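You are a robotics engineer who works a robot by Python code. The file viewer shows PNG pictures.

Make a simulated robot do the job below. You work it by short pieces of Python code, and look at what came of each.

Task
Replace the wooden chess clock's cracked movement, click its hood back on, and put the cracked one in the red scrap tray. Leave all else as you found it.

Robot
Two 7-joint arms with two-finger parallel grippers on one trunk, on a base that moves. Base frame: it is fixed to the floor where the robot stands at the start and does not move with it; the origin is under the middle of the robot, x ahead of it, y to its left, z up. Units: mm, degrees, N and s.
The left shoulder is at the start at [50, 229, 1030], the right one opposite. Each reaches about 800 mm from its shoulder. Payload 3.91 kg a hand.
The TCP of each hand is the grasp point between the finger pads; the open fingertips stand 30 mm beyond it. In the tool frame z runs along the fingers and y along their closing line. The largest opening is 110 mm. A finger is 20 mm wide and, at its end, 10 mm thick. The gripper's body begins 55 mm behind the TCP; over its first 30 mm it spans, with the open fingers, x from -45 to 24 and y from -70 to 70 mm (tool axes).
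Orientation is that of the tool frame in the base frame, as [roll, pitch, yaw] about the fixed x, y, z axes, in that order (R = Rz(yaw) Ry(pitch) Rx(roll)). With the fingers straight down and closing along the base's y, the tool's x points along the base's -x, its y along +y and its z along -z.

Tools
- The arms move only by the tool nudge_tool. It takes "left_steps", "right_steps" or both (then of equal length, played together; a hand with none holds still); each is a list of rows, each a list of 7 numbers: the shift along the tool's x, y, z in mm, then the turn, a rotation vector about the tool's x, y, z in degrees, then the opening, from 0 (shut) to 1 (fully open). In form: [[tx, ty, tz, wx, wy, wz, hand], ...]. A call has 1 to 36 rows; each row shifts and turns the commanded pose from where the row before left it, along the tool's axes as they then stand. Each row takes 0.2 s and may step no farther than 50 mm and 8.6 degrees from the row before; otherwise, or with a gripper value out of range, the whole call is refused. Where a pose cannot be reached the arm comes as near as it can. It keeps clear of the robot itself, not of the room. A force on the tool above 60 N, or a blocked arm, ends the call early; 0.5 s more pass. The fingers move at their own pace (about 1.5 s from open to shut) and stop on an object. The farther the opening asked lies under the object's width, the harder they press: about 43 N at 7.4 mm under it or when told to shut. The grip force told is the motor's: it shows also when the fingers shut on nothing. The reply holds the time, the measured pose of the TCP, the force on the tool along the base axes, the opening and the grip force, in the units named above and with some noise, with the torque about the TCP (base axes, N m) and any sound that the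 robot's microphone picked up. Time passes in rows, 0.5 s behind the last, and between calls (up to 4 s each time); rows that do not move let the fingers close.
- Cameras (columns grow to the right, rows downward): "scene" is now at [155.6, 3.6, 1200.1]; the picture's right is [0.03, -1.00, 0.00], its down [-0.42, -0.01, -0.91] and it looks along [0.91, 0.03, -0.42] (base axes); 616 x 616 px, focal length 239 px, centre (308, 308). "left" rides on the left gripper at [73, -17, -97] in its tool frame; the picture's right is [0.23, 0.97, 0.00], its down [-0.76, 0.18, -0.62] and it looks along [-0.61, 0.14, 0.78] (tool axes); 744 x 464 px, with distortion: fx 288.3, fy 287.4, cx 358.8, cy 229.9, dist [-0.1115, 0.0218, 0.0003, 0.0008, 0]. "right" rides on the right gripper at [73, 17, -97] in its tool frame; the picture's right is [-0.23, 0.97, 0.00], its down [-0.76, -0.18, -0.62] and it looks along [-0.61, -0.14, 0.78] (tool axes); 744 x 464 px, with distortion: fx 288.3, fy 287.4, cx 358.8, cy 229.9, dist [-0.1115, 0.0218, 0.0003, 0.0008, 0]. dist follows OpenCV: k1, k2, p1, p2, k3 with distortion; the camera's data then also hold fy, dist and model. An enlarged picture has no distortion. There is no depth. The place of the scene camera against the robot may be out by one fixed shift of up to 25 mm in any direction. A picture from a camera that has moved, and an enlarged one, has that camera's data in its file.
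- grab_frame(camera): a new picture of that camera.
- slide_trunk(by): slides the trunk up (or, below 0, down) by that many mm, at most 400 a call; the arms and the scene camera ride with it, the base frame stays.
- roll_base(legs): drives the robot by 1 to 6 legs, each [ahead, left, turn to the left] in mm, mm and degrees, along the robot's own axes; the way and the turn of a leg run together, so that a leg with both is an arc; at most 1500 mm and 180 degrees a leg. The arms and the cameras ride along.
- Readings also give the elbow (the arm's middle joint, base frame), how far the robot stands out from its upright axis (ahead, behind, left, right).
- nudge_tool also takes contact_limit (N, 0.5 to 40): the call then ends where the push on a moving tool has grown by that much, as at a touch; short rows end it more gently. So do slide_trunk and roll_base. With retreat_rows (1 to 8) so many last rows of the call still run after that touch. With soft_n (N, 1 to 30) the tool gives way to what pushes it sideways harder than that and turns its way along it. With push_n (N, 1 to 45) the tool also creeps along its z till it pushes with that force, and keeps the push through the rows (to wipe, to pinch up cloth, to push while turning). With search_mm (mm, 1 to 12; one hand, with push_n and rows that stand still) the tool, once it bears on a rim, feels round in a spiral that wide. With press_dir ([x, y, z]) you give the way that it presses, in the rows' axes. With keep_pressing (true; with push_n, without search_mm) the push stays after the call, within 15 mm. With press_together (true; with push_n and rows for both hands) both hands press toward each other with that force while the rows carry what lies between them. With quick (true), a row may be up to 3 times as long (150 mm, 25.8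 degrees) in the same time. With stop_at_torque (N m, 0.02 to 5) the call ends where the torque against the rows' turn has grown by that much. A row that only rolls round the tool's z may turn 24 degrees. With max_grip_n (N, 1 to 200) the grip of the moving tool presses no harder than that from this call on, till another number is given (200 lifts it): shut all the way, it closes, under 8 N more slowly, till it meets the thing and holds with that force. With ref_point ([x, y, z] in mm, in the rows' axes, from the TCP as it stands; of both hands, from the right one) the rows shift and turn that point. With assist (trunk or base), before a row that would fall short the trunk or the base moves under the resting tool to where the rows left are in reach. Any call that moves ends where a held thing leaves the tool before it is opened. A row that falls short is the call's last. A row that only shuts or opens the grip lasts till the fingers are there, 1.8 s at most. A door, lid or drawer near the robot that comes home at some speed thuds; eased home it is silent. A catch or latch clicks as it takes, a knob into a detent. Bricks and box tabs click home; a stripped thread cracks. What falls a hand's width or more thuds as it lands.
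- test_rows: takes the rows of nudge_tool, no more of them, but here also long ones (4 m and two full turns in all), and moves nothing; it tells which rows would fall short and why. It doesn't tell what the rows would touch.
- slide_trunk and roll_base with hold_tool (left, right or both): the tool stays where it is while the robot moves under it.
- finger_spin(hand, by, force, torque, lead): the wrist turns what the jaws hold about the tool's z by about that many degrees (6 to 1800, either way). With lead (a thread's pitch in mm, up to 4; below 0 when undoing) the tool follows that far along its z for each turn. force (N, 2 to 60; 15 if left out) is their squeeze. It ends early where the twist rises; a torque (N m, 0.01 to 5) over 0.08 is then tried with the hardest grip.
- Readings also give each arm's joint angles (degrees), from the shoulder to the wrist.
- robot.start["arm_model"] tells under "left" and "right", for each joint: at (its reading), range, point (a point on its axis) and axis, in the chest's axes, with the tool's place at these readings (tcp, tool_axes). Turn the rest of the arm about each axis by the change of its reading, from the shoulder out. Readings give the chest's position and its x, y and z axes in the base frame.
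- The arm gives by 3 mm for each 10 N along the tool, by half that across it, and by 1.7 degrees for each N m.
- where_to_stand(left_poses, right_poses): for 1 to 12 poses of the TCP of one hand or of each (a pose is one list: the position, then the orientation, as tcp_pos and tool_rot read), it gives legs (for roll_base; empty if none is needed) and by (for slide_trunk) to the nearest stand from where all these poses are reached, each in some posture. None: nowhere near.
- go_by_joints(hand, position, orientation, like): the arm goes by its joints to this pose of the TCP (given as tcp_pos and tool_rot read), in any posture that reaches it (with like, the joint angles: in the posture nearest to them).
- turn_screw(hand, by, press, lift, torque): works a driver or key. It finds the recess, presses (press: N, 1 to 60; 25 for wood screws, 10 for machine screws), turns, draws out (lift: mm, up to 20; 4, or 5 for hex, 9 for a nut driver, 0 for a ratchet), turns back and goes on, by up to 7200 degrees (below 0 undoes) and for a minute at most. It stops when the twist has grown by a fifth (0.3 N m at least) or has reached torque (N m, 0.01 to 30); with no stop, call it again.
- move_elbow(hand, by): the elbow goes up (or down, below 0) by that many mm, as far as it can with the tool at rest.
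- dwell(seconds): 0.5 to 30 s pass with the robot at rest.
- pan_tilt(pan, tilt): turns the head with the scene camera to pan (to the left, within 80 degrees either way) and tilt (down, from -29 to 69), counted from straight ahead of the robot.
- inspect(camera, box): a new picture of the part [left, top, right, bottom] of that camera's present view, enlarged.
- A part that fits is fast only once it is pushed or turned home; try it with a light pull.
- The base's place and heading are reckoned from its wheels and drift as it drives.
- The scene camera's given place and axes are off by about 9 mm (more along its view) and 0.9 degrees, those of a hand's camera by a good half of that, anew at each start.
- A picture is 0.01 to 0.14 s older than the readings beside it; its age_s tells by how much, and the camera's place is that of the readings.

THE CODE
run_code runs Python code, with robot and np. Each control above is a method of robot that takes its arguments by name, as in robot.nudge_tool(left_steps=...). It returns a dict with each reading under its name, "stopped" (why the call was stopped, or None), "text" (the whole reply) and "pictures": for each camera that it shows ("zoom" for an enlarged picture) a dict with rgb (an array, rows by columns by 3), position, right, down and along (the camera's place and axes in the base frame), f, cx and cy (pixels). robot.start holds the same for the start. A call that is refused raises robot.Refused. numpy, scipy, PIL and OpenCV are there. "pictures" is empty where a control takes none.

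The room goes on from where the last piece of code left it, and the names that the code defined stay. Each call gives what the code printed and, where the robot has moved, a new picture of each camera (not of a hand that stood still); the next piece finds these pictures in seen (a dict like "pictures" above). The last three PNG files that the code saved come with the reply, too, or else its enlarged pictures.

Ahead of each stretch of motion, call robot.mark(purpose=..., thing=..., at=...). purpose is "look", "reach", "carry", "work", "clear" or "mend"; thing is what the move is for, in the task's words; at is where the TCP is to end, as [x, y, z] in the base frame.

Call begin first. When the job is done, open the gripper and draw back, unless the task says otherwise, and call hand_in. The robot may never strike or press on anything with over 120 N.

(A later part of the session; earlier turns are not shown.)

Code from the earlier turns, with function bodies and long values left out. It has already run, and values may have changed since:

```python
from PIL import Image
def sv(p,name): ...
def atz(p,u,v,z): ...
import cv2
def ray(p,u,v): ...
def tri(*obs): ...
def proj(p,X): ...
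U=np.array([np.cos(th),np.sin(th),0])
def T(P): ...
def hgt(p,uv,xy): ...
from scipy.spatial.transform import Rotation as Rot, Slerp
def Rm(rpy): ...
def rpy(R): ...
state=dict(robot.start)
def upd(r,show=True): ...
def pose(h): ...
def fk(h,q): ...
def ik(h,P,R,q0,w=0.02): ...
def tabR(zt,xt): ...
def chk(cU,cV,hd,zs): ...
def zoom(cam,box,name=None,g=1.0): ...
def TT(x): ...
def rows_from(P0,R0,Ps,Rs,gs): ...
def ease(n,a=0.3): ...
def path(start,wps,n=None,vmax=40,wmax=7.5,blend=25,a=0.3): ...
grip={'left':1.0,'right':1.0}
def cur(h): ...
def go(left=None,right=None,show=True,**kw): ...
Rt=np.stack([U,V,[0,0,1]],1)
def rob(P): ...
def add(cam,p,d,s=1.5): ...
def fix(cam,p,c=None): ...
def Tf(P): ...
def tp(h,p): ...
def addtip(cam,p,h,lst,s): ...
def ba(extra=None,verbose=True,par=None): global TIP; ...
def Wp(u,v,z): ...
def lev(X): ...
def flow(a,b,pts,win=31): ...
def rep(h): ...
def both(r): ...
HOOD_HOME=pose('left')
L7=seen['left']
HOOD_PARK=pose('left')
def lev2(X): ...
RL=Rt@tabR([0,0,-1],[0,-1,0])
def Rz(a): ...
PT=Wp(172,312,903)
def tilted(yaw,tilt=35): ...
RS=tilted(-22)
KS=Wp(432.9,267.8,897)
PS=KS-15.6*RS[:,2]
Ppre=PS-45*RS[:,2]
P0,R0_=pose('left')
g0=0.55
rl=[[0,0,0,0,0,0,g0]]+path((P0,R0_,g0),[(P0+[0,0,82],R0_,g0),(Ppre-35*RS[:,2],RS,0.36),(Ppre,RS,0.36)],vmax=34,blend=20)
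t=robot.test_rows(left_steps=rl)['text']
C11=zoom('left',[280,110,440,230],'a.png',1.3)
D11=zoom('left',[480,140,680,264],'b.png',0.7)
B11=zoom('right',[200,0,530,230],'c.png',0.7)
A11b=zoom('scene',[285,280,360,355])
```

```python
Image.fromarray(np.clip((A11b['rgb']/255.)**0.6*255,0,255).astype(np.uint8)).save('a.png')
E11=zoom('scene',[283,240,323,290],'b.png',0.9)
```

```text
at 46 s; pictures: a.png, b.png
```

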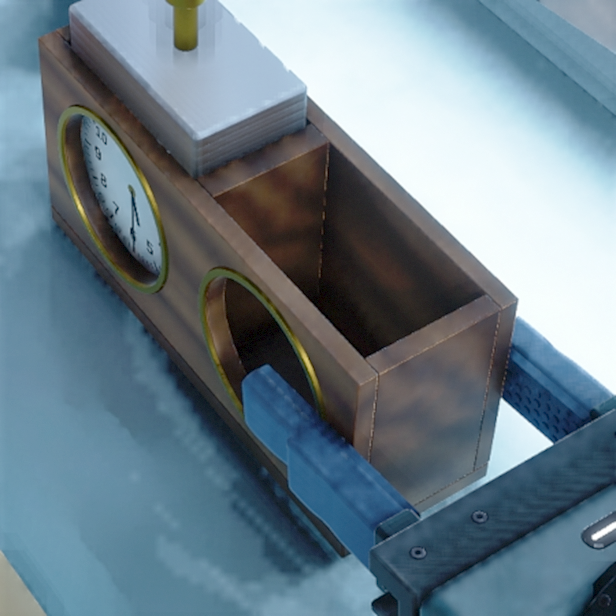

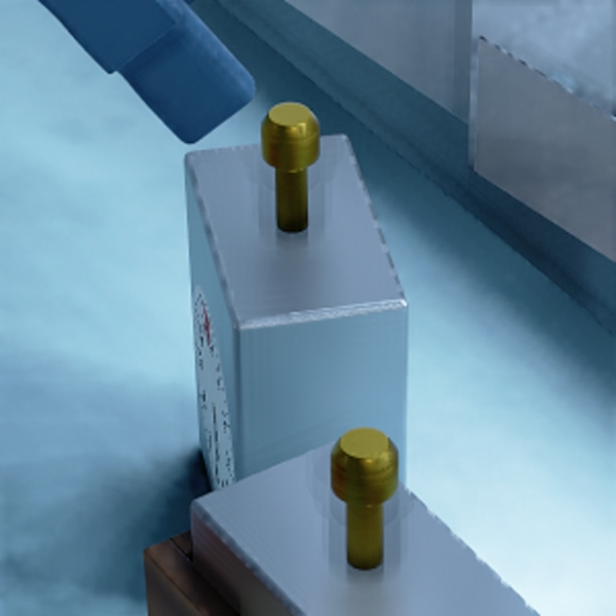

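```python
add('left',C11,dict(kS=(376,202),pBL=(166,74),pBR=(564,162)),3)
add('scene',E11,dict(kS=(291,115),kL2=(365,443)),3)
add('left',D11,dict(qBR=(543,115),qFR=(558,278),uBR=(562,84),uFR=(581,298),kL2=(297,298)),2)
add('right',B11,dict(qBR=(434,326),qFR=(213,373),qFL=(256,225),qBL=(398,188),uFR=(175,403),uBR=(476,340)),2)
add('scene',A11b,dict(qBR=(488,294),qFR=(364,358),qFL=(213,197),qBL=(329,141),uFR=(360,385),uBR=(518,301)),2)
def lev3(X):
    z=[X[n][2] for n in('qFR','qBR','qFL','qBL','uFR','uBR')]
    return lev2(X)+[(a-np.mean(z))/.3 for a in z]
X=ba(lev3)
for n in X:
    if n[0] in 'pquk': print(n,Tf(X[n]).round(1))
c=fix('left',C11)
for uv,z in (((376,202),X['kS'][2]),((166,74),872.7),((564,162),872.7)): print('left only',Tf(atz(c,*uv,z)).round(1))
c=fix('left',D11)
for uv in ((543,115),(558,278)): print('left only',Tf(atz(c,*uv,867)).round(1))
```

```text
scene {'sFR': (0.2, 2.5)}
right {'kR': (0.2, -2.4)}
left {'hFR': (-3.2, 1.7)}
right {'kL': (1.7, 2.4), 'sBR': (-1.5, 2.2)}
left {'hFL': (-2.9, -3.8)}
left {'hFR': (-2.1, 1.4), 'kR': (-3.9, -1.1)}
right {'hFR': (2.2, -0.4)}
left {'hFR': (3.2, -1.3)}
scene {'oFR': (-0.4, 5.0), 'ok': (-1.2, 2.0)}
right {'oFR': (1.2, -3.5), 'nBR': (-1.2, 2.6), 'pFR': (-3.0, 0.8), 'pBR': (-2.6, -1.7)}
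left {'kS': (-0.6, 3.1)}
scene {'kL2': (2.4, -0.5)}
left {}
right {'qFR': (-0.3, 2.1)}
scene {'qBR': (-2.0, -1.5), 'qFR': (-0.2, -2.2), 'uFR': (-0.5, -2.8), 'uBR': (0.2, -2.8)}
tip left -1 -1 [ 0.8 -4. ]
tip right -1 -1 [-0.2  6.8]
tip right -1 1 [-0.2 -6.7]
tip scene -1 1 [-1.   4.4]
{'scene': array([ 3.53, 19.66,  4.75, -0.37, -0.24, -0.18]), 'left': array([ 0.87, -3.48,  0.2 , -0.29, -0.07,  0.41]), 'right': array([-1.89, -3.14, -6.51,  0.48, -0.37, -0.13])} [10.1   0.74 28.96]
kL [374.9 146.3 915. ]
kL2 [375.  145.2 915. ]
kR [375.8  60.1 914.7]
kS [433.9 267.6 905.2]
pBL [466.7 294.2 873.6]
pBR [439.1 226.2 873.6]
pBRb [439.4 227.4 780.9]
pFL [428.4 310.1 873.8]
pFR [400.8 242.2 873.7]
qBL [396.5  97.8 868. ]
qBR [397.1  21.6 868. ]
qFL [353.   97.6 868. ]
qFR [353.2  21.9 868.1]
uBR [403.5  14.8 867.9]
uFR [346.5  15.  868. ]
left only [434.4 267.5 905.2]
left only [466.9 294.3 872.7]
left only [439.6 225.7 872.7]
left only [396.7  20.4 867. ]
left only [352.8  20.3 867. ]
at 46 s; pictures: none, as the robot has not moved
```

```python
RS=tilted(-21.9);KS=Wp(434.1,267.6,897.7);PS=KS-15.6*RS[:,2]
rl=path(cur('left'),[(PS,RS,0.24)],n=6)
r=go(left=rl,show=False);both(r)
P,R=pose('left');print('knob in tool',(R.T@(KS-P)).round(1))
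C12=zoom('left',[260,100,470,280],'a.png',1.3)
A12=zoom('scene',[265,190,345,290],'b.png',0.7)
B12=zoom('right',[340,0,470,80],'c.png',0.8)
```

```text
left tcp [425.4 271.  911.4] rpy [-179.7, -35.2, -42.3] F [-0.3 -0.  -0.2] T [-0.02 -0.02 -0.01] w 26.4 gf 0.1
right tcp [374.6  25.7 828.7] rpy [-179.9, -82.4, 69.6] F [0.4 1.1 0.8] T [ 0.13 -0.01 -0.03] w 57.7 gf 42.7
stopped None | []
knob in tool [-0.2 -0.  16.6]
at 48 s; pictures: scene, left, a.png, b.png, c.png
```

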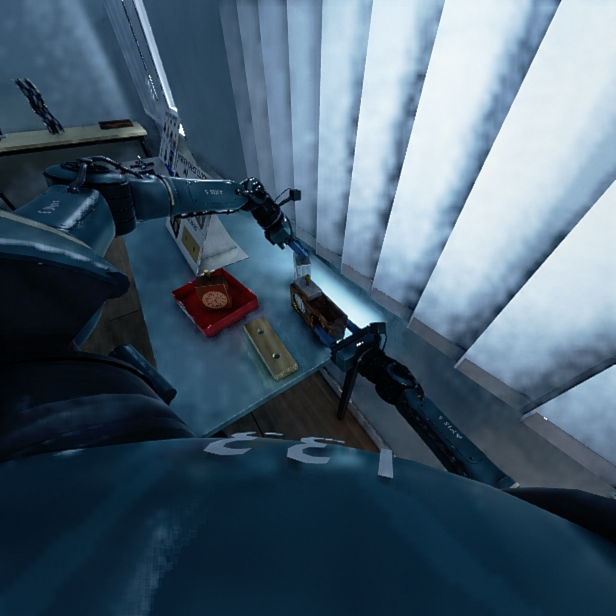

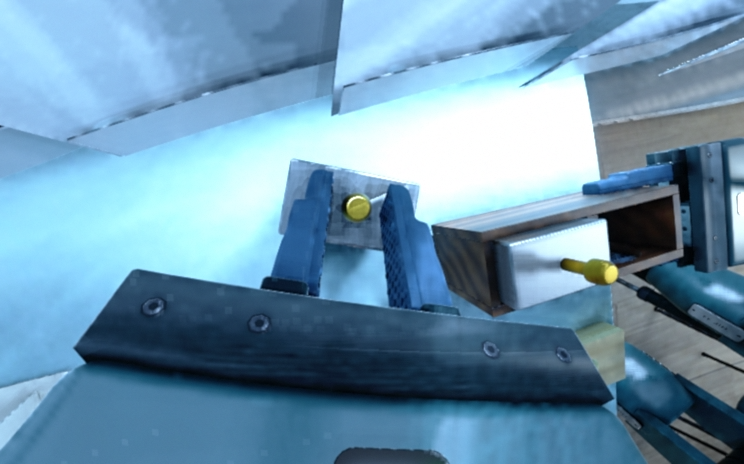

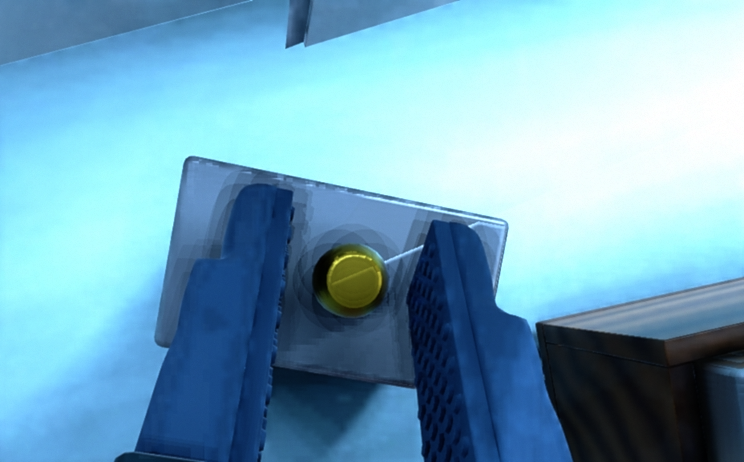

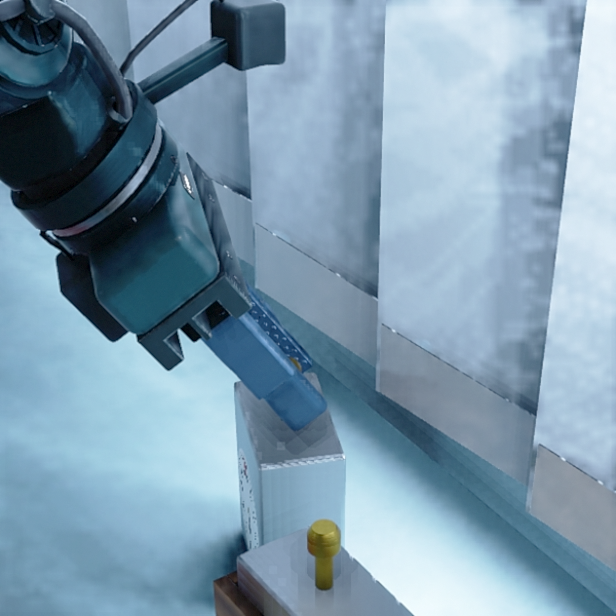

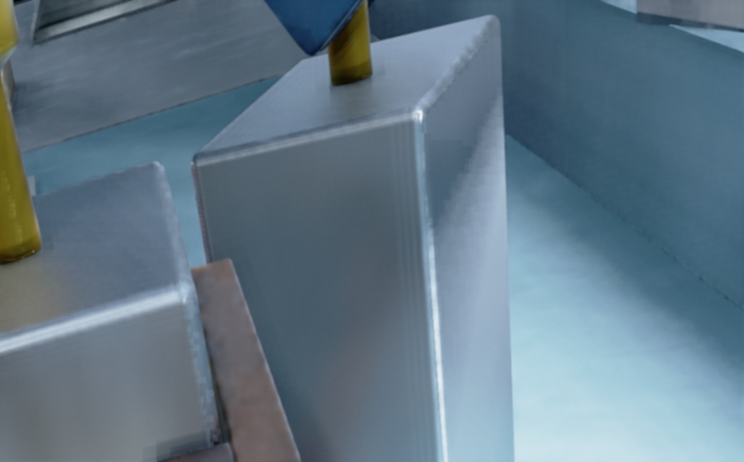

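```python
L12=seen['left']
r=go(left=[[0,0,1.0,0,0,0,0.17],[0,0,0,0,0,0,0.0]],max_grip_n=42,show=False);both(r)
SP_GRIP=pose('left')
C13=zoom('left',[260,100,470,280],'a.png',1.3)
if state['left_grip_width']>8:
    robot.mark(purpose='carry',thing="new movement",at=[round(float(x)) for x in Wp(364,60,1020)])
    P0,R0_=pose('left')
    r=go(left=path(cur('left'),[(P0+[0,0,25]-4*U,R0_,0)],n=4),show=False);both(r)
    C14=zoom('left',[260,100,470,280],'b.png',1.3)
    B14=zoom('right',[320,0,520,130],'c.png',0.8)
```

```text
left tcp [427.  270.4 909.7] rpy [-179.8, -35.2, -42.2] F [ 0.8 -0.9  0. ] T [-0.02 -0.05  0.02] w 13.0 gf 42.9
right tcp [374.6  25.7 828.7] rpy [-179.9, -82.4, 69.6] F [0.3 0.1 0. ] T [ 0.17  0.06 -0.02] w 57.7 gf 42.0
stopped None | []
left tcp [420.8 271.  935.6] rpy [-179.7, -35.1, -42.1] F [ 0.5 -0.5 -2. ] T [0.02 0.05 0.  ] w 13.0 gf 42.7
right tcp [374.6  25.7 828.7] rpy [-179.9, -82.4, 69.6] F [-1.2  0.1  0.3] T [0.15 0.02 0.  ] w 57.7 gf 42.6
stopped None | []
at 50 s; pictures: scene, left, a.png, b.png, c.png
```

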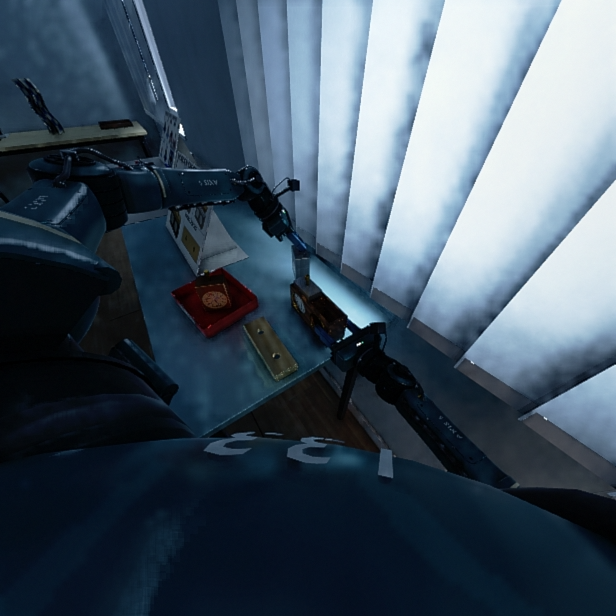

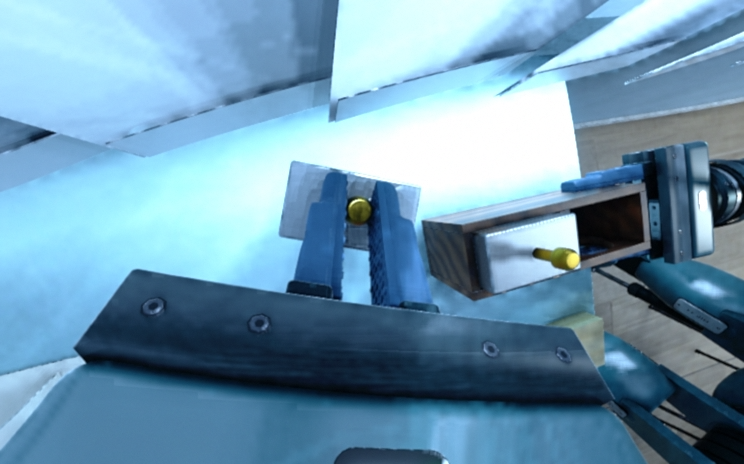

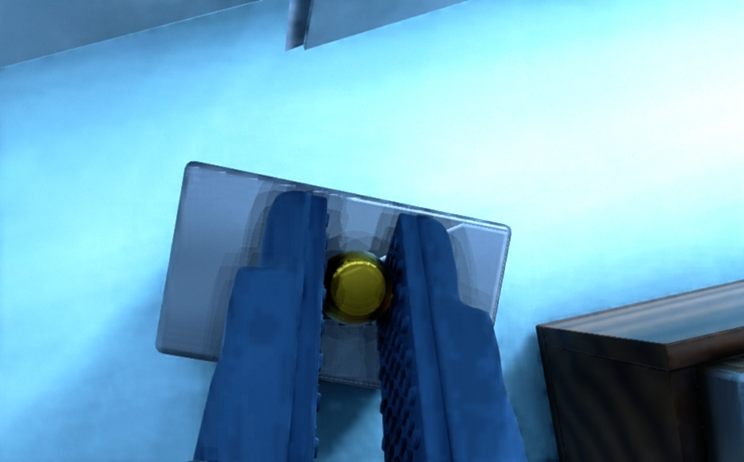

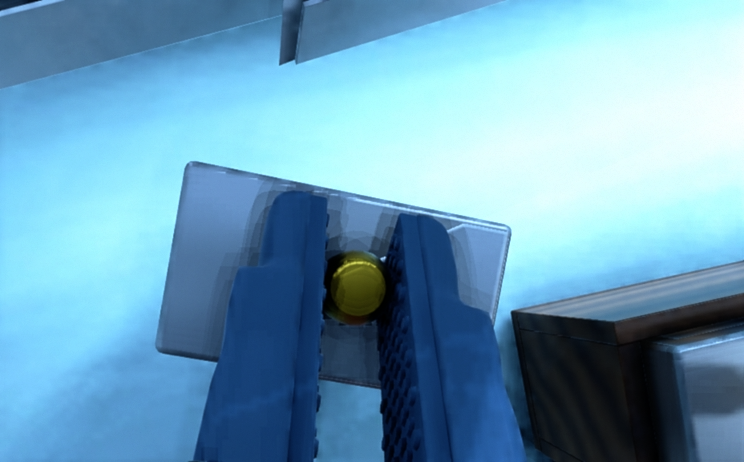

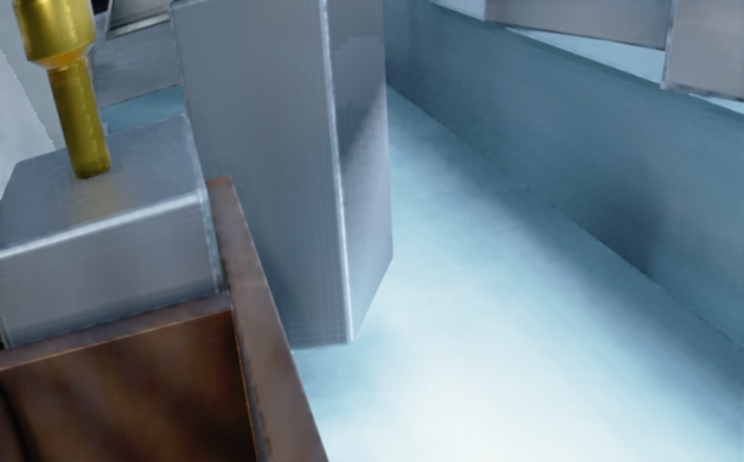

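```python
Pg,Rg=SP_GRIP
OB=Rg.T@(Wp(434.1,267.6,780.7)-Pg); OR=Rg.T@(Rt@Rz(-21.9))   # object (bottom centre) in tool frame
def tool_for(u,v,z,yaw,Rextra=np.eye(3)):
    Ro=Rt@Rz(yaw)@Rextra;R=Ro@OR.T;return Wp(u,v,z)-R@OB,R,0
def obj_now():
    P,R=pose('left');Ro=Rt.T@R@OR
    return Tf(P+R@OB).round(1),rpy(Ro).round(2)
print(obj_now())
rl=path(cur('left'),[tool_for(410,262,925,-18),tool_for(390,170,945,-8),tool_for(375,59.5,942,0.2),tool_for(375,59.5,877,0.2)],vmax=32,blend=18)
t=robot.test_rows(left_steps=rl)['text'];print(t,len(rl))
if 'every row' in t:
    r=go(left=rl,show=False);both(r);print(state['left_joint angles'],obj_now())
    A15=zoom('scene',[285,250,375,350],'a.png',0.6)
    B15=zoom('right',[180,0,500,230],'b.png',0.7)
    C15=zoom('left',[230,90,500,290],'c.png',0.9)
```

```text
(array([427.7, 268.6, 806.6]), array([  0.08,   0.1 , -21.74]))
every row is in reach 19
left tcp [ 368.1   60.1 1007. ] rpy [180.0, -35.2, -20.3] F [-0.6  0.3 -2.2] T [0.02 0.04 0.01] w 13.0 gf 43.0
right tcp [374.6  25.8 828.7] rpy [-179.8, -82.4, 69.6] F [-0.9  0.5  1.1] T [0.15 0.01 0.01] w 57.7 gf 42.4
stopped None | []
[96.1, 74.0, -100.6, 127.6, -113.7, 56.6, 40.6] (array([375.7,  59.8, 878. ]), array([-0.16,  0.  , -0.12]))
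at 54 s; pictures: scene, left, a.png, b.png, c.png
```

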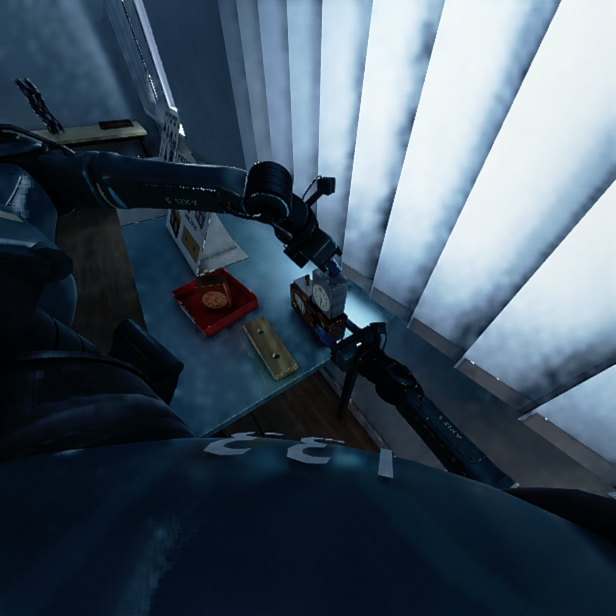

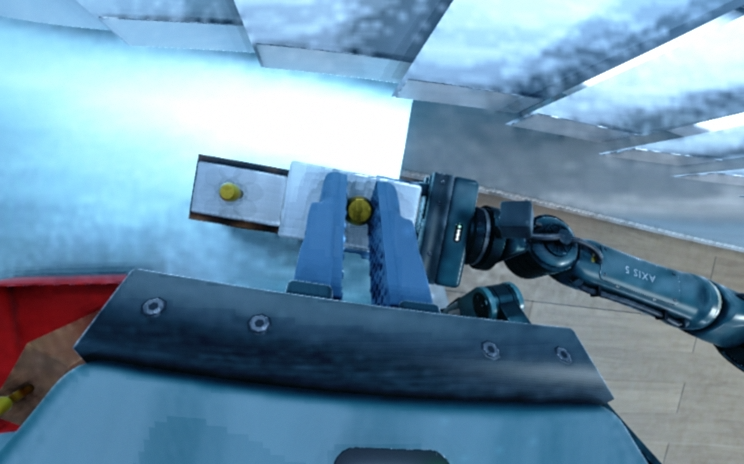

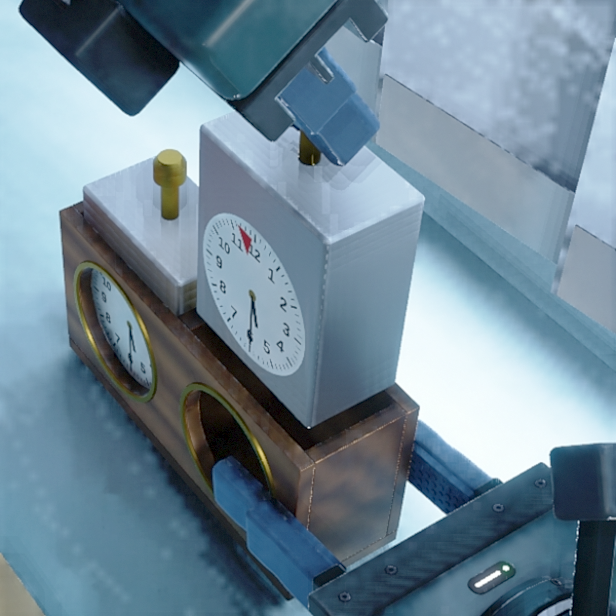

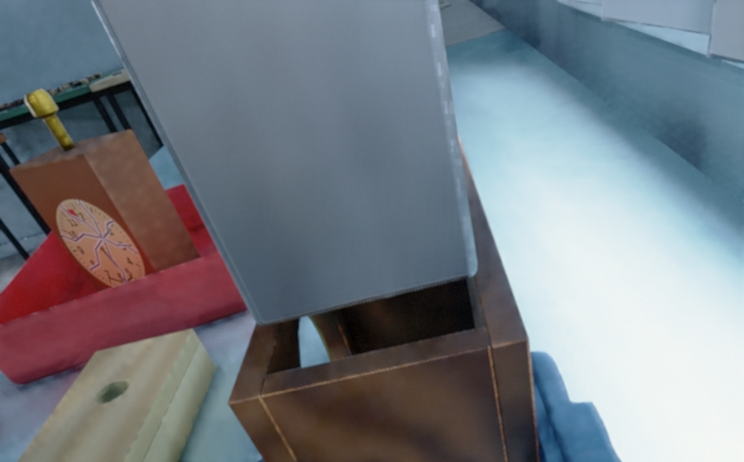

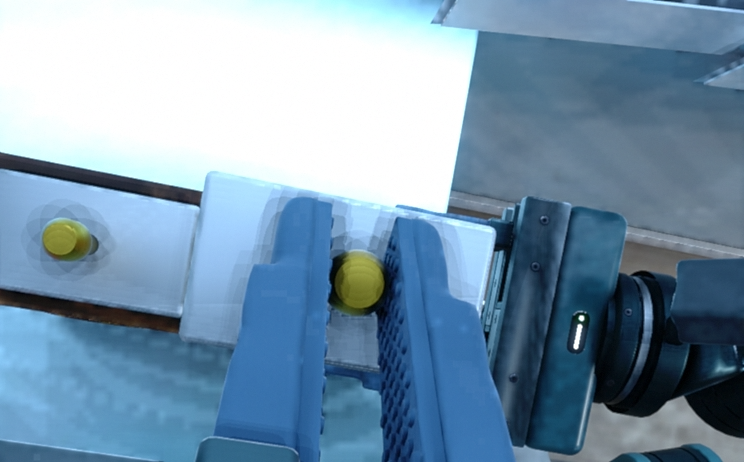

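```python
a=fix('scene',A15);b=fix('right',B15);c=fix('left',C15)
def TF(x): return Tf(x[0]).round(1),x[1]
print('FR',TF(tri((a,308,428),(b,255,325))),'BR',TF(tri((a,396,383),(b,479,275))))
print('qFR',Tf(atz(b,266,373,868)).round(1),'qBR',Tf(atz(b,486,326,868)).round(1))
for z in (877,878,879): print(z,Tf(atz(b,255,325,z)).round(1),Tf(atz(b,479,275,z)).round(1),'| scene',[Tf(atz(a,*uv,z)).round(1) for uv in((308,428),(396,383),(196,313))])
print('top',[Tf(atz(c,*uv,878+93)).round(1) for uv in((207,171),(496,226),(178,340))])
print('case edges',[Tf(atz(c,*uv,868)).round(1) for uv in((0,153),(200,191),(0,305),(178,333))],Tf(atz(c,61,238,915)).round(1))
def overlay(cam,p,polys,name,g=0.7,sc=2):
    im=cv2.resize(np.clip((p['rgb']/255.)**g*255,0,255).astype(np.uint8),None,fx=sc,fy=sc,interpolation=cv2.INTER_CUBIC)
    for pts,col in polys:
        uv=(proj(fix(cam,p),pts)+.5)*sc-.5
        cv2.polylines(im,[np.round(uv*16).astype(np.int32)],True,col,1,cv2.LINE_AA,4)
    Image.fromarray(im).save(name)
P,R=pose('left');Ob=P+R@OB;Ro=R@OR
rect=lambda d,w,z:[Ob+Ro@np.array([sx*d/2,sy*w/2,z]) for sx,sy in((-1,-1),(1,-1),(1,1),(-1,1))]
pk=[X[n] for n in('qFR','qBR','qBL','qFL')]
overlay('right',B15,[(rect(42.5,74.5,0),(255,0,0)),(pk,(0,255,0))],'a.png')
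overlay('scene',A15,[(rect(42.5,74.5,0),(255,0,0)),(rect(42.5,74.5,93),(255,0,0)),(pk,(0,255,0))],'b.png')
```

```text
FR (array([355.2,  23.2, 878.1]), [0.4, 0.4]) BR (array([397.1,  23. , 877.7]), [0.3, 0.3])
qFR [352.9  23.1 868. ] qBR [397.2  22.6 868. ]
877 [354.2  26.1 877. ] [397.4  25.  877. ] | scene [array([355.6,  23.5, 877. ]), array([397.2,  23.2, 877. ]), array([354.8,  96.7, 877. ])]
878 [355.1  24.  878. ] [397.3  23.  878. ] | scene [array([355. ,  22.9, 878. ]), array([396.6,  22.6, 878. ]), array([354.2,  95.8, 878. ])]
879 [356.  22. 879.] [397.3  21.  879. ] | scene [array([354.4,  22.2, 879. ]), array([395.9,  21.9, 879. ]), array([353.6,  95. , 879. ])]
top [array([396.8,  96.2, 971. ]), array([397.6,  22.6, 971. ]), array([355.3,  96.5, 971. ])]
case edges [array([402.7, 185.9, 868. ]), array([403.2, 110.6, 868. ]), array([345.3, 177.8, 868. ]), array([345.8, 110. , 868. ])] [374.9 144.6 915. ]
at 54 s; pictures: a.png, b.png
```

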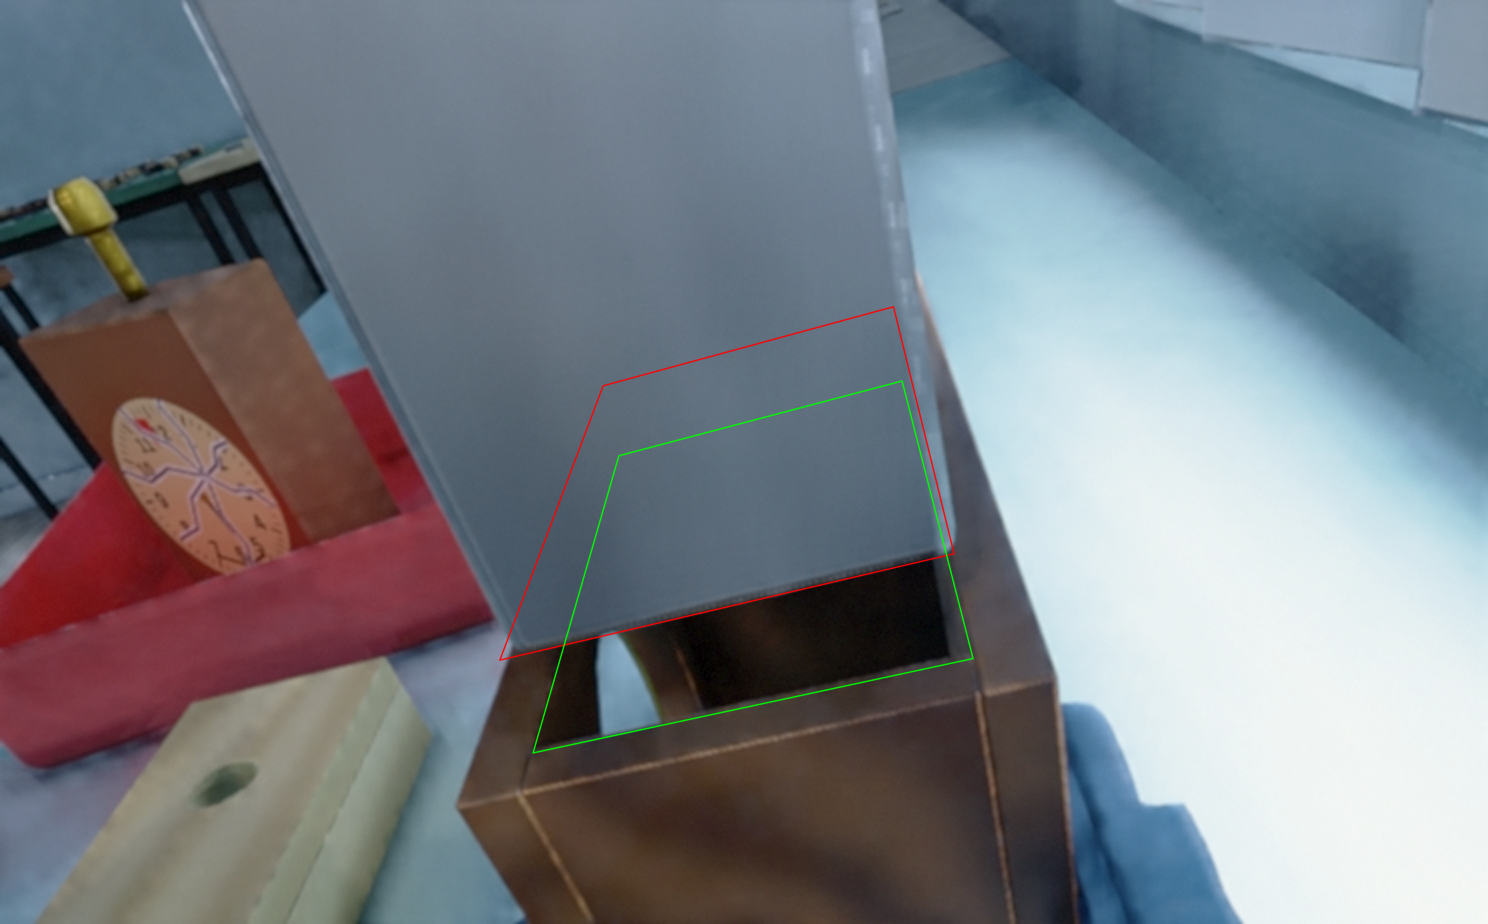

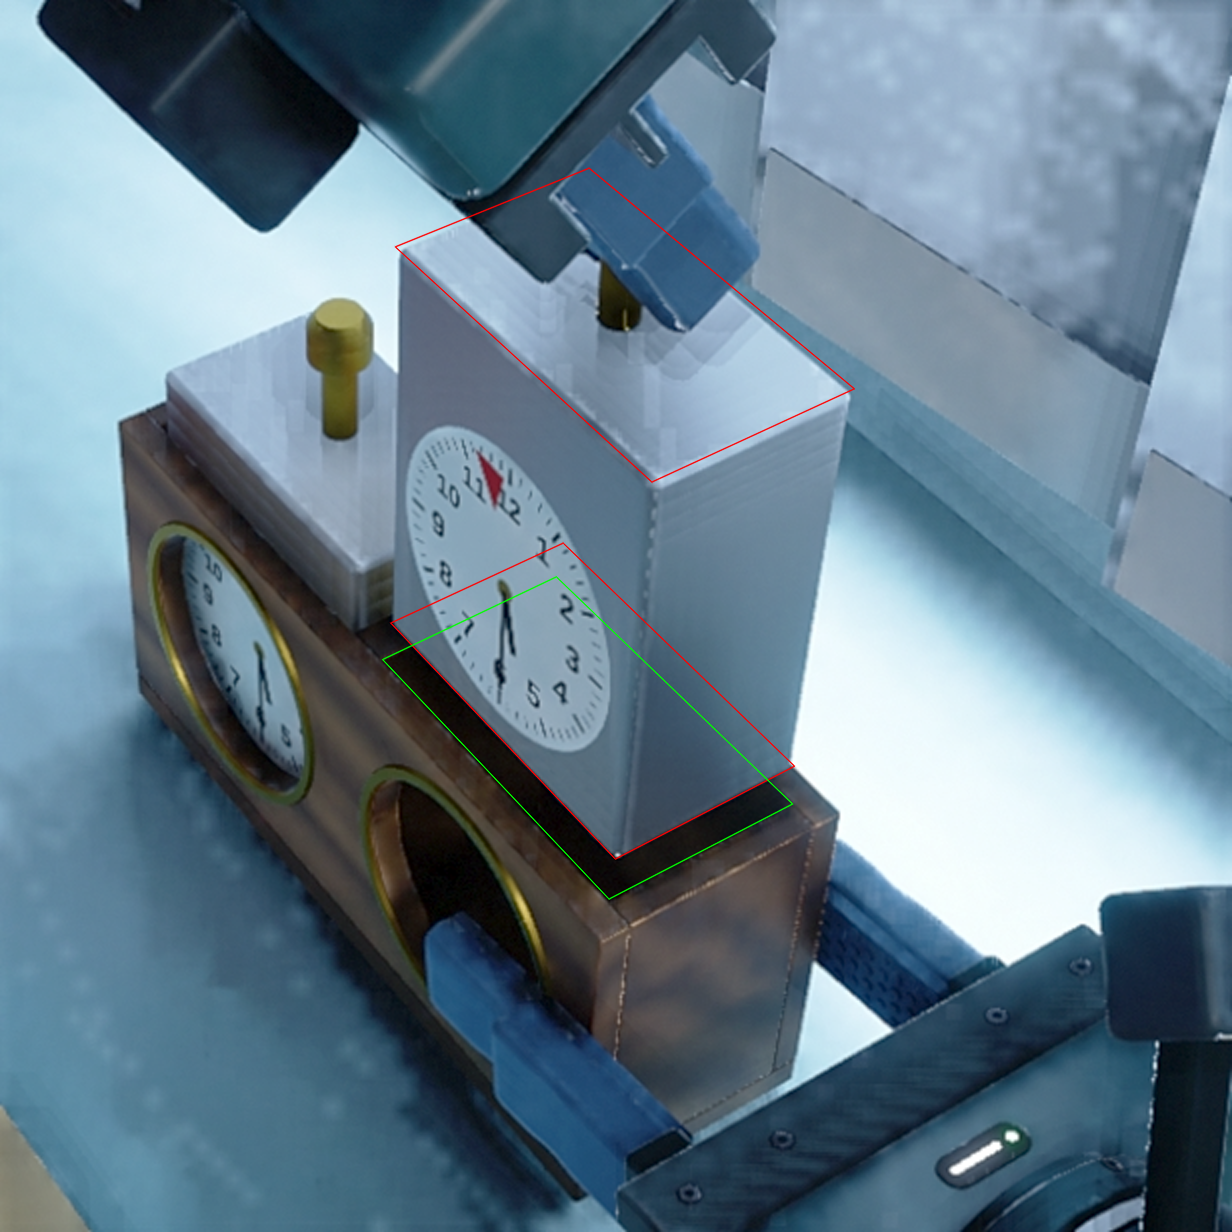

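```python
def lin(h,ds,g=None):
    P,R=pose(h);g=grip[h] if g is None else g
    return [[round(float(x),3) for x in R.T@(Rt@np.array(d,float))]+[0,0,0,g] for d in ds]
robot.mark(purpose='carry',thing="new movement (into the case)",at=[round(float(x)) for x in pose('left')[0]-[0,0,88]])
r=go(left=lin('left',[(-0.7,0.1,-3),(-0.5,0.1,-3),(0,0,-2),(0,0,-2),(0,0,-2),(0,0,-3),(0,0,-4),(0,0,-5)]),contact_limit=4,show=False);both(r);print(obj_now())
B16=zoom('right',[180,0,500,230],'b.png',0.7)
```

```text
left tcp [366.4  60.5 982. ] rpy [179.9, -35.2, -20.3] F [-0.2  0.5 -1.4] T [-0.01 -0.01  0.  ] w 13.0 gf 43.1
right tcp [374.6  25.8 828.7] rpy [-179.8, -82.4, 69.6] F [ 0.3 -0.2  0. ] T [0.13 0.04 0.02] w 57.7 gf 41.8
stopped None | []
(array([374. ,  60.1, 853. ]), array([-0.25,  0.  , -0.17]))
at 56 s; pictures: scene, left, b.png
```

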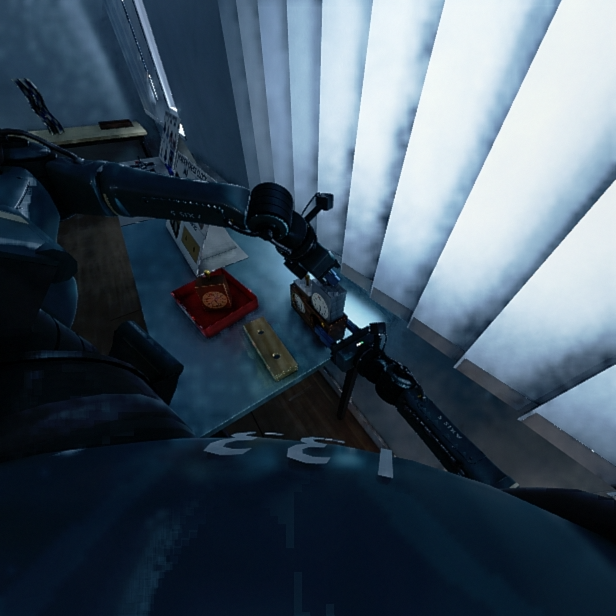

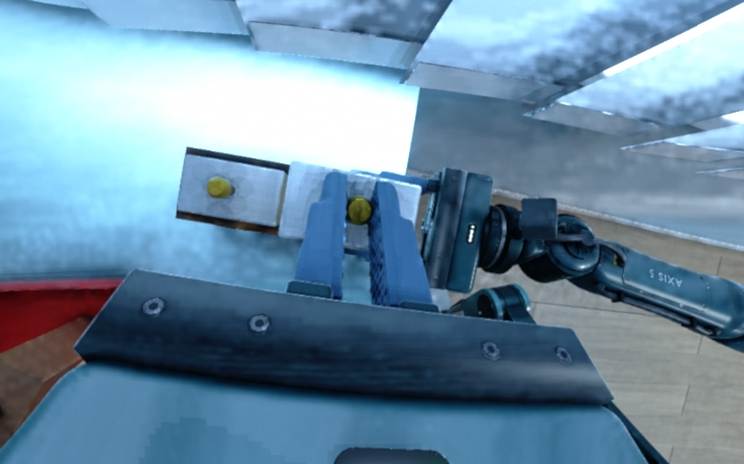

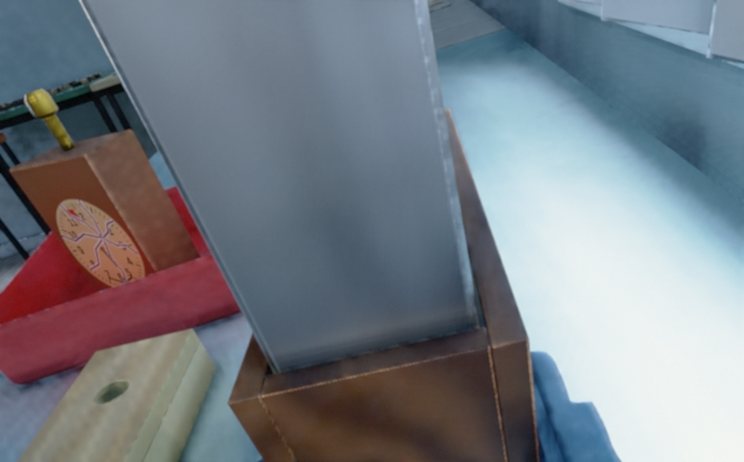

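```python
r=go(left=lin('left',[(0.1,0,-5)]*3+[(0,0,-5)]*8+[(0,0,-3),(0,0,-2)]+[(0,0,-1.5)]*6),contact_limit=9,show=False);both(r);print(obj_now())
A17=zoom('scene',[280,255,370,355],'a.png',0.6)
B17=zoom('right',[200,0,530,205],'b.png',0.8)
```

```text
left tcp [365.5  59.1 920.4] rpy [-180.0, -35.4, -20.4] F [-0.6 -1.4  0.7] T [0.09 0.01 0.07] w 13.0 gf 43.3
right tcp [374.6  25.7 828.7] rpy [-180.0, -82.3, 69.6] F [ 0.3  1.2 -0.5] T [0.18 0.08 0.  ] w 57.7 gf 42.2
stopped stopped in row 19 (left hand): the force on the tool changed by as much as was asked; the commanded pose now lies on the row's line, as far along as the tool got | ["stopped in row 19 (left hand): the force on the tool changed by as much as was asked; the commanded pose now lies on the row's line, as far along as the tool got"]
(array([373.5,  58.8, 791.4]), array([-0.16, -0.2 , -0.22]))
at 61 s; pictures: scene, left, a.png, b.png
```

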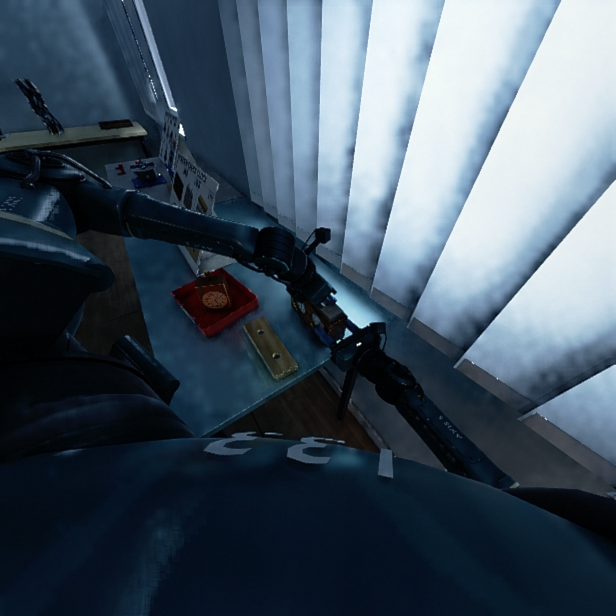

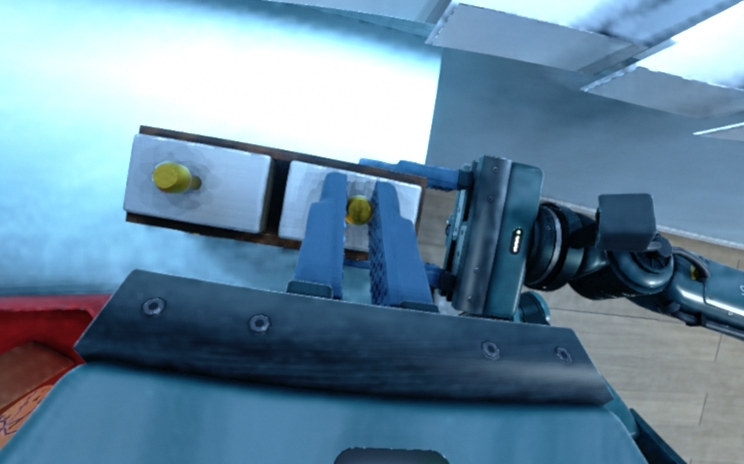

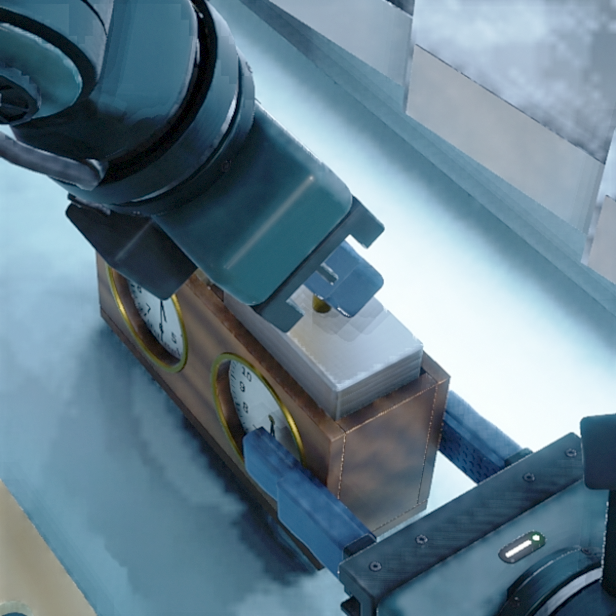

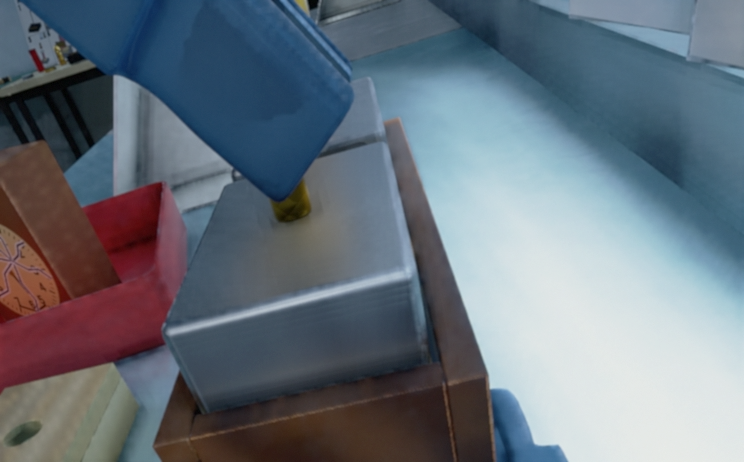

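```python
P0,R0_=pose('left');Ph,Rh=HOOD_PARK;g0=0.3
robot.mark(purpose='reach',thing="hood",at=[round(float(x)) for x in Ph])
mid=Slerp([0,1],Rot.from_matrix([R0_,Rh]))
rl=[[0,0,0,0,0,0,g0]]+path((P0,R0_,g0),[(P0-55*R0_[:,2],R0_,0.36),(Wp(250,84,945),mid(0.8).as_matrix(),0.68),(Ph+[0,0,70],Rh,0.68),(Ph+[0,0,0.3],Rh,0.68)],vmax=36,wmax=7.8,blend=20)
t=robot.test_rows(left_steps=rl)['text'];print(t,len(rl))
if 'every row' in t:
    r=go(left=rl,show=False);both(r);print(state['left_joint angles'],Tf(Ph))
    A18=zoom('scene',[235,250,365,390],'a.png',0.6)
```

```text
every row is in reach 25
left tcp [226.5  92.1 814. ] rpy [179.6, -0.2, -109.8] F [ 0.1 -0.4 -0.5] T [ 0.02  0.02 -0.02] w 75.0 gf 0.1
right tcp [377.   26.1 829.4] rpy [-179.7, -82.3, 69.1] F [1.9 1.  0. ] T [ 0.3  -0.04 -0.26] w 57.7 gf 42.3
stopped None | []
[77.9, 74.0, -113.4, 117.9, -110.9, 61.6, -60.1] [224.69299591  92.13315399 813.9       ]
at 66 s; pictures: scene, left, a.png
```

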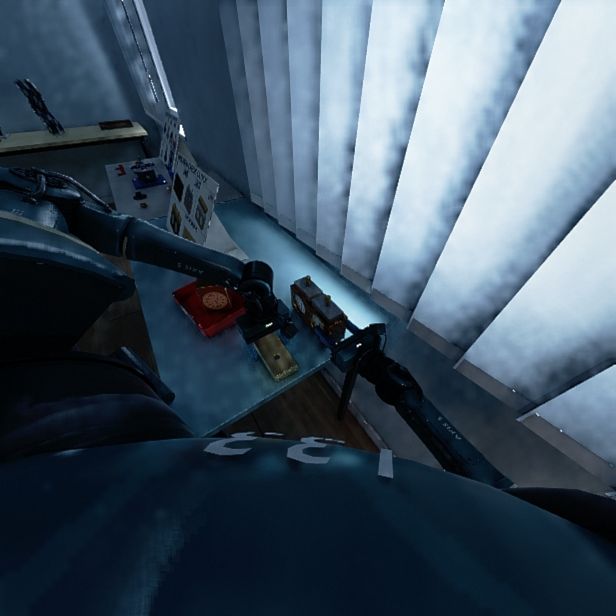

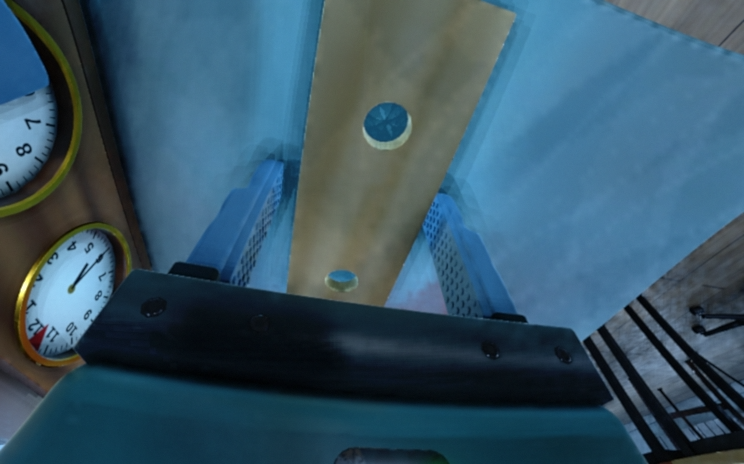

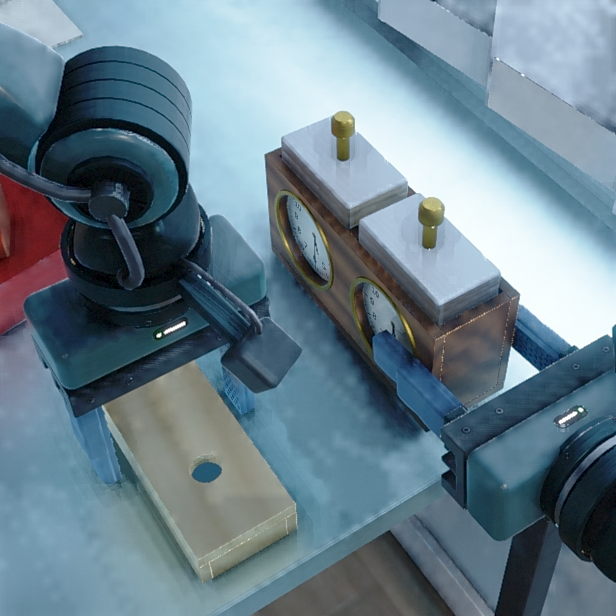

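```python
r=go(left=[[0,1.8,0,0,0,0,0.6],[0,0,0,0,0,0,0.0]],max_grip_n=40,show=False);both(r)
L19=r['pictures']['left']
print('hood in grip vs before',flow(L7,L19,[(383,124),(340,281),(511,11)],21)-[(383,124),(340,281),(511,11)])
a=fix('scene',A18)
print('knobs',Tf(atz(a,343,116,915)).round(1),Tf(atz(a,432,204,915)).round(1),'rim',Tf(atz(a,432,341,868)).round(1),Tf(atz(a,519,294,868)).round(1),Tf(atz(a,264,155,868)).round(1))
B19=zoom('right',[200,0,530,205],'b.png',0.8)
print('home',Tf(HOOD_HOME[0]),rpy(HOOD_HOME[1]))
```

```text
left tcp [223.7  90.5 814.4] rpy [179.6, -0.2, -109.8] F [-0.8 -0.7  0.8] T [-0.2  -0.01 -0.08] w 57.3 gf 42.7
right tcp [376.9  26.  829.4] rpy [-179.9, -82.3, 69.2] F [1.  2.3 0.2] T [ 0.16  0.08 -0.23] w 57.7 gf 42.4
stopped None | []
Traceback (most recent call last):
  File "code47", line 3, in <module>
    L19=r['pictures']['left']
        ~~~~~~~~~~~~~^^^^^^^^
KeyError: 'left'
at 67 s; pictures: scene, left
```

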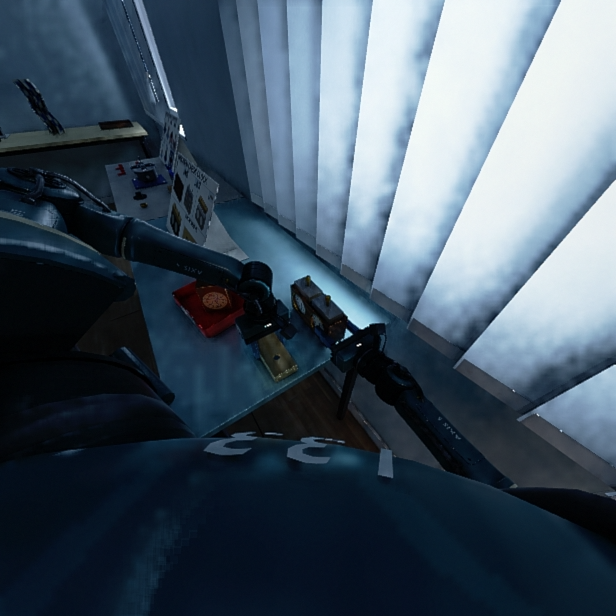

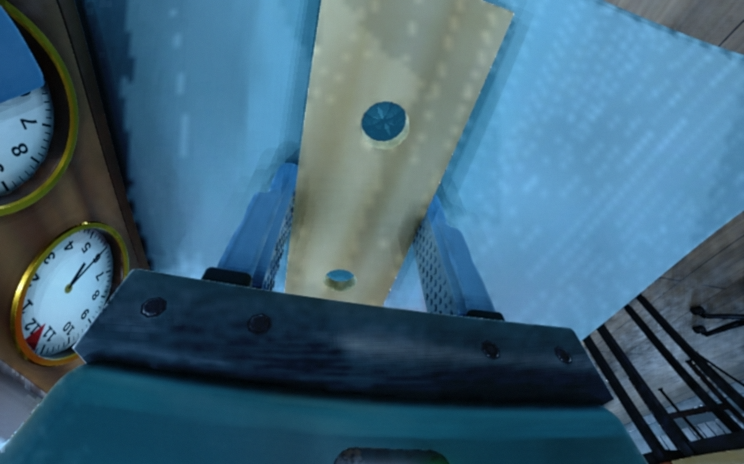

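```python
L19=seen['left']
print('hood in grip vs before',flow(L7,L19,[(383,124),(340,281),(511,11)],21)-[(383,124),(340,281),(511,11)])
a=fix('scene',A18)
print('knobs',Tf(atz(a,343,116,915)).round(1),Tf(atz(a,432,204,915)).round(1),'rim',Tf(atz(a,432,341,868)).round(1),Tf(atz(a,519,294,868)).round(1),Tf(atz(a,264,155,868)).round(1))
B19=zoom('right',[200,0,530,205],'b.png',0.8)
A19=zoom('scene',[280,265,355,340],'a.png',0.7)
print('home',Tf(HOOD_HOME[0]),rpy(HOOD_HOME[1]))
```

```text
hood in grip vs before [[ 0.50085449 -1.95757294]
 [-0.39196777 -1.38833618]
 [ 0.64099121  2.31894016]]
knobs [375.3 144.9 915. ] [374.2  58.8 915. ] rim [344.6  14.3 868. ] [403.2  14.6 868. ] [346.  188.8 868. ]
home [375.17872846 103.92061767 901.5       ] [-179.8   -0.3 -110.1]
at 67 s; pictures: b.png, a.png
```

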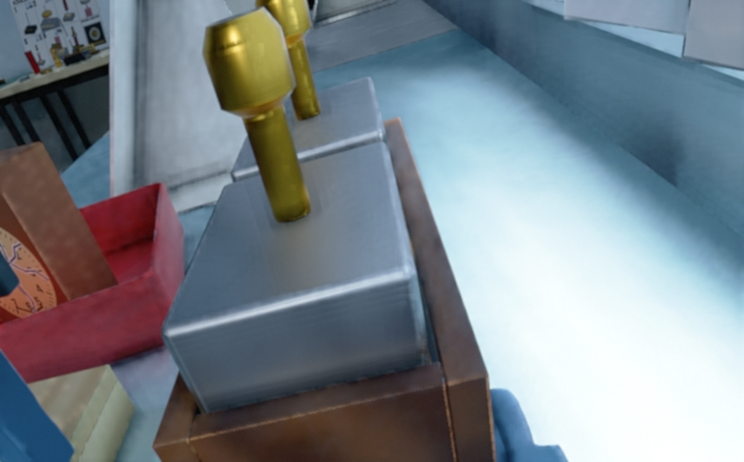

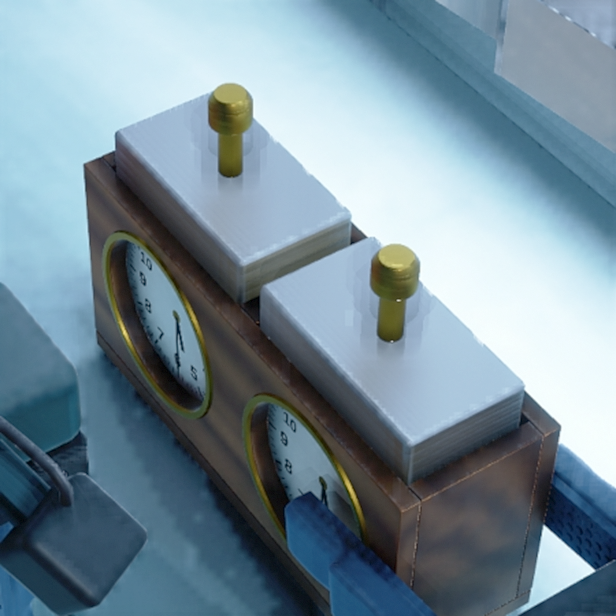

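```python
P0,R0_=pose('left');Rh=Rz(-0.3)@RL
PH=Wp(374.9,102.6,937)
robot.mark(purpose='carry',thing="hood",at=[round(float(x)) for x in Wp(374.9,102.6,901)])
rl=path(cur('left'),[(P0+[0,0,70],R0_,0),(Wp(295,98,976),Rh,0),(Wp(374.9,102.6,976),Rh,0),(PH,Rh,0)],vmax=32,blend=16)
t=robot.test_rows(left_steps=rl)['text'];print(t,len(rl))
if 'every row' in t:
    r=go(left=rl,show=False);both(r)
    A20=zoom('scene',[280,250,370,350],'a.png',0.6)
    B20=zoom('right',[140,0,500,230],'b.png',0.7)
    C20=zoom('left',[260,0,560,300],'c.png',1.0)
```

```text
every row is in reach 15
left tcp [374.4 103.5 934.9] rpy [179.9, 0.3, -110.9] F [-0.1  0.7 -0.9] T [-0.02 -0.01  0.03] w 57.3 gf 42.7
right tcp [377.1  26.1 829.4] rpy [-179.7, -82.3, 69.0] F [ 2.5 -1.9 -0.1] T [ 0.24 -0.17 -0.32] w 57.7 gf 42.2
stopped None | []
at 70 s; pictures: scene, left, a.png, b.png, c.png
```

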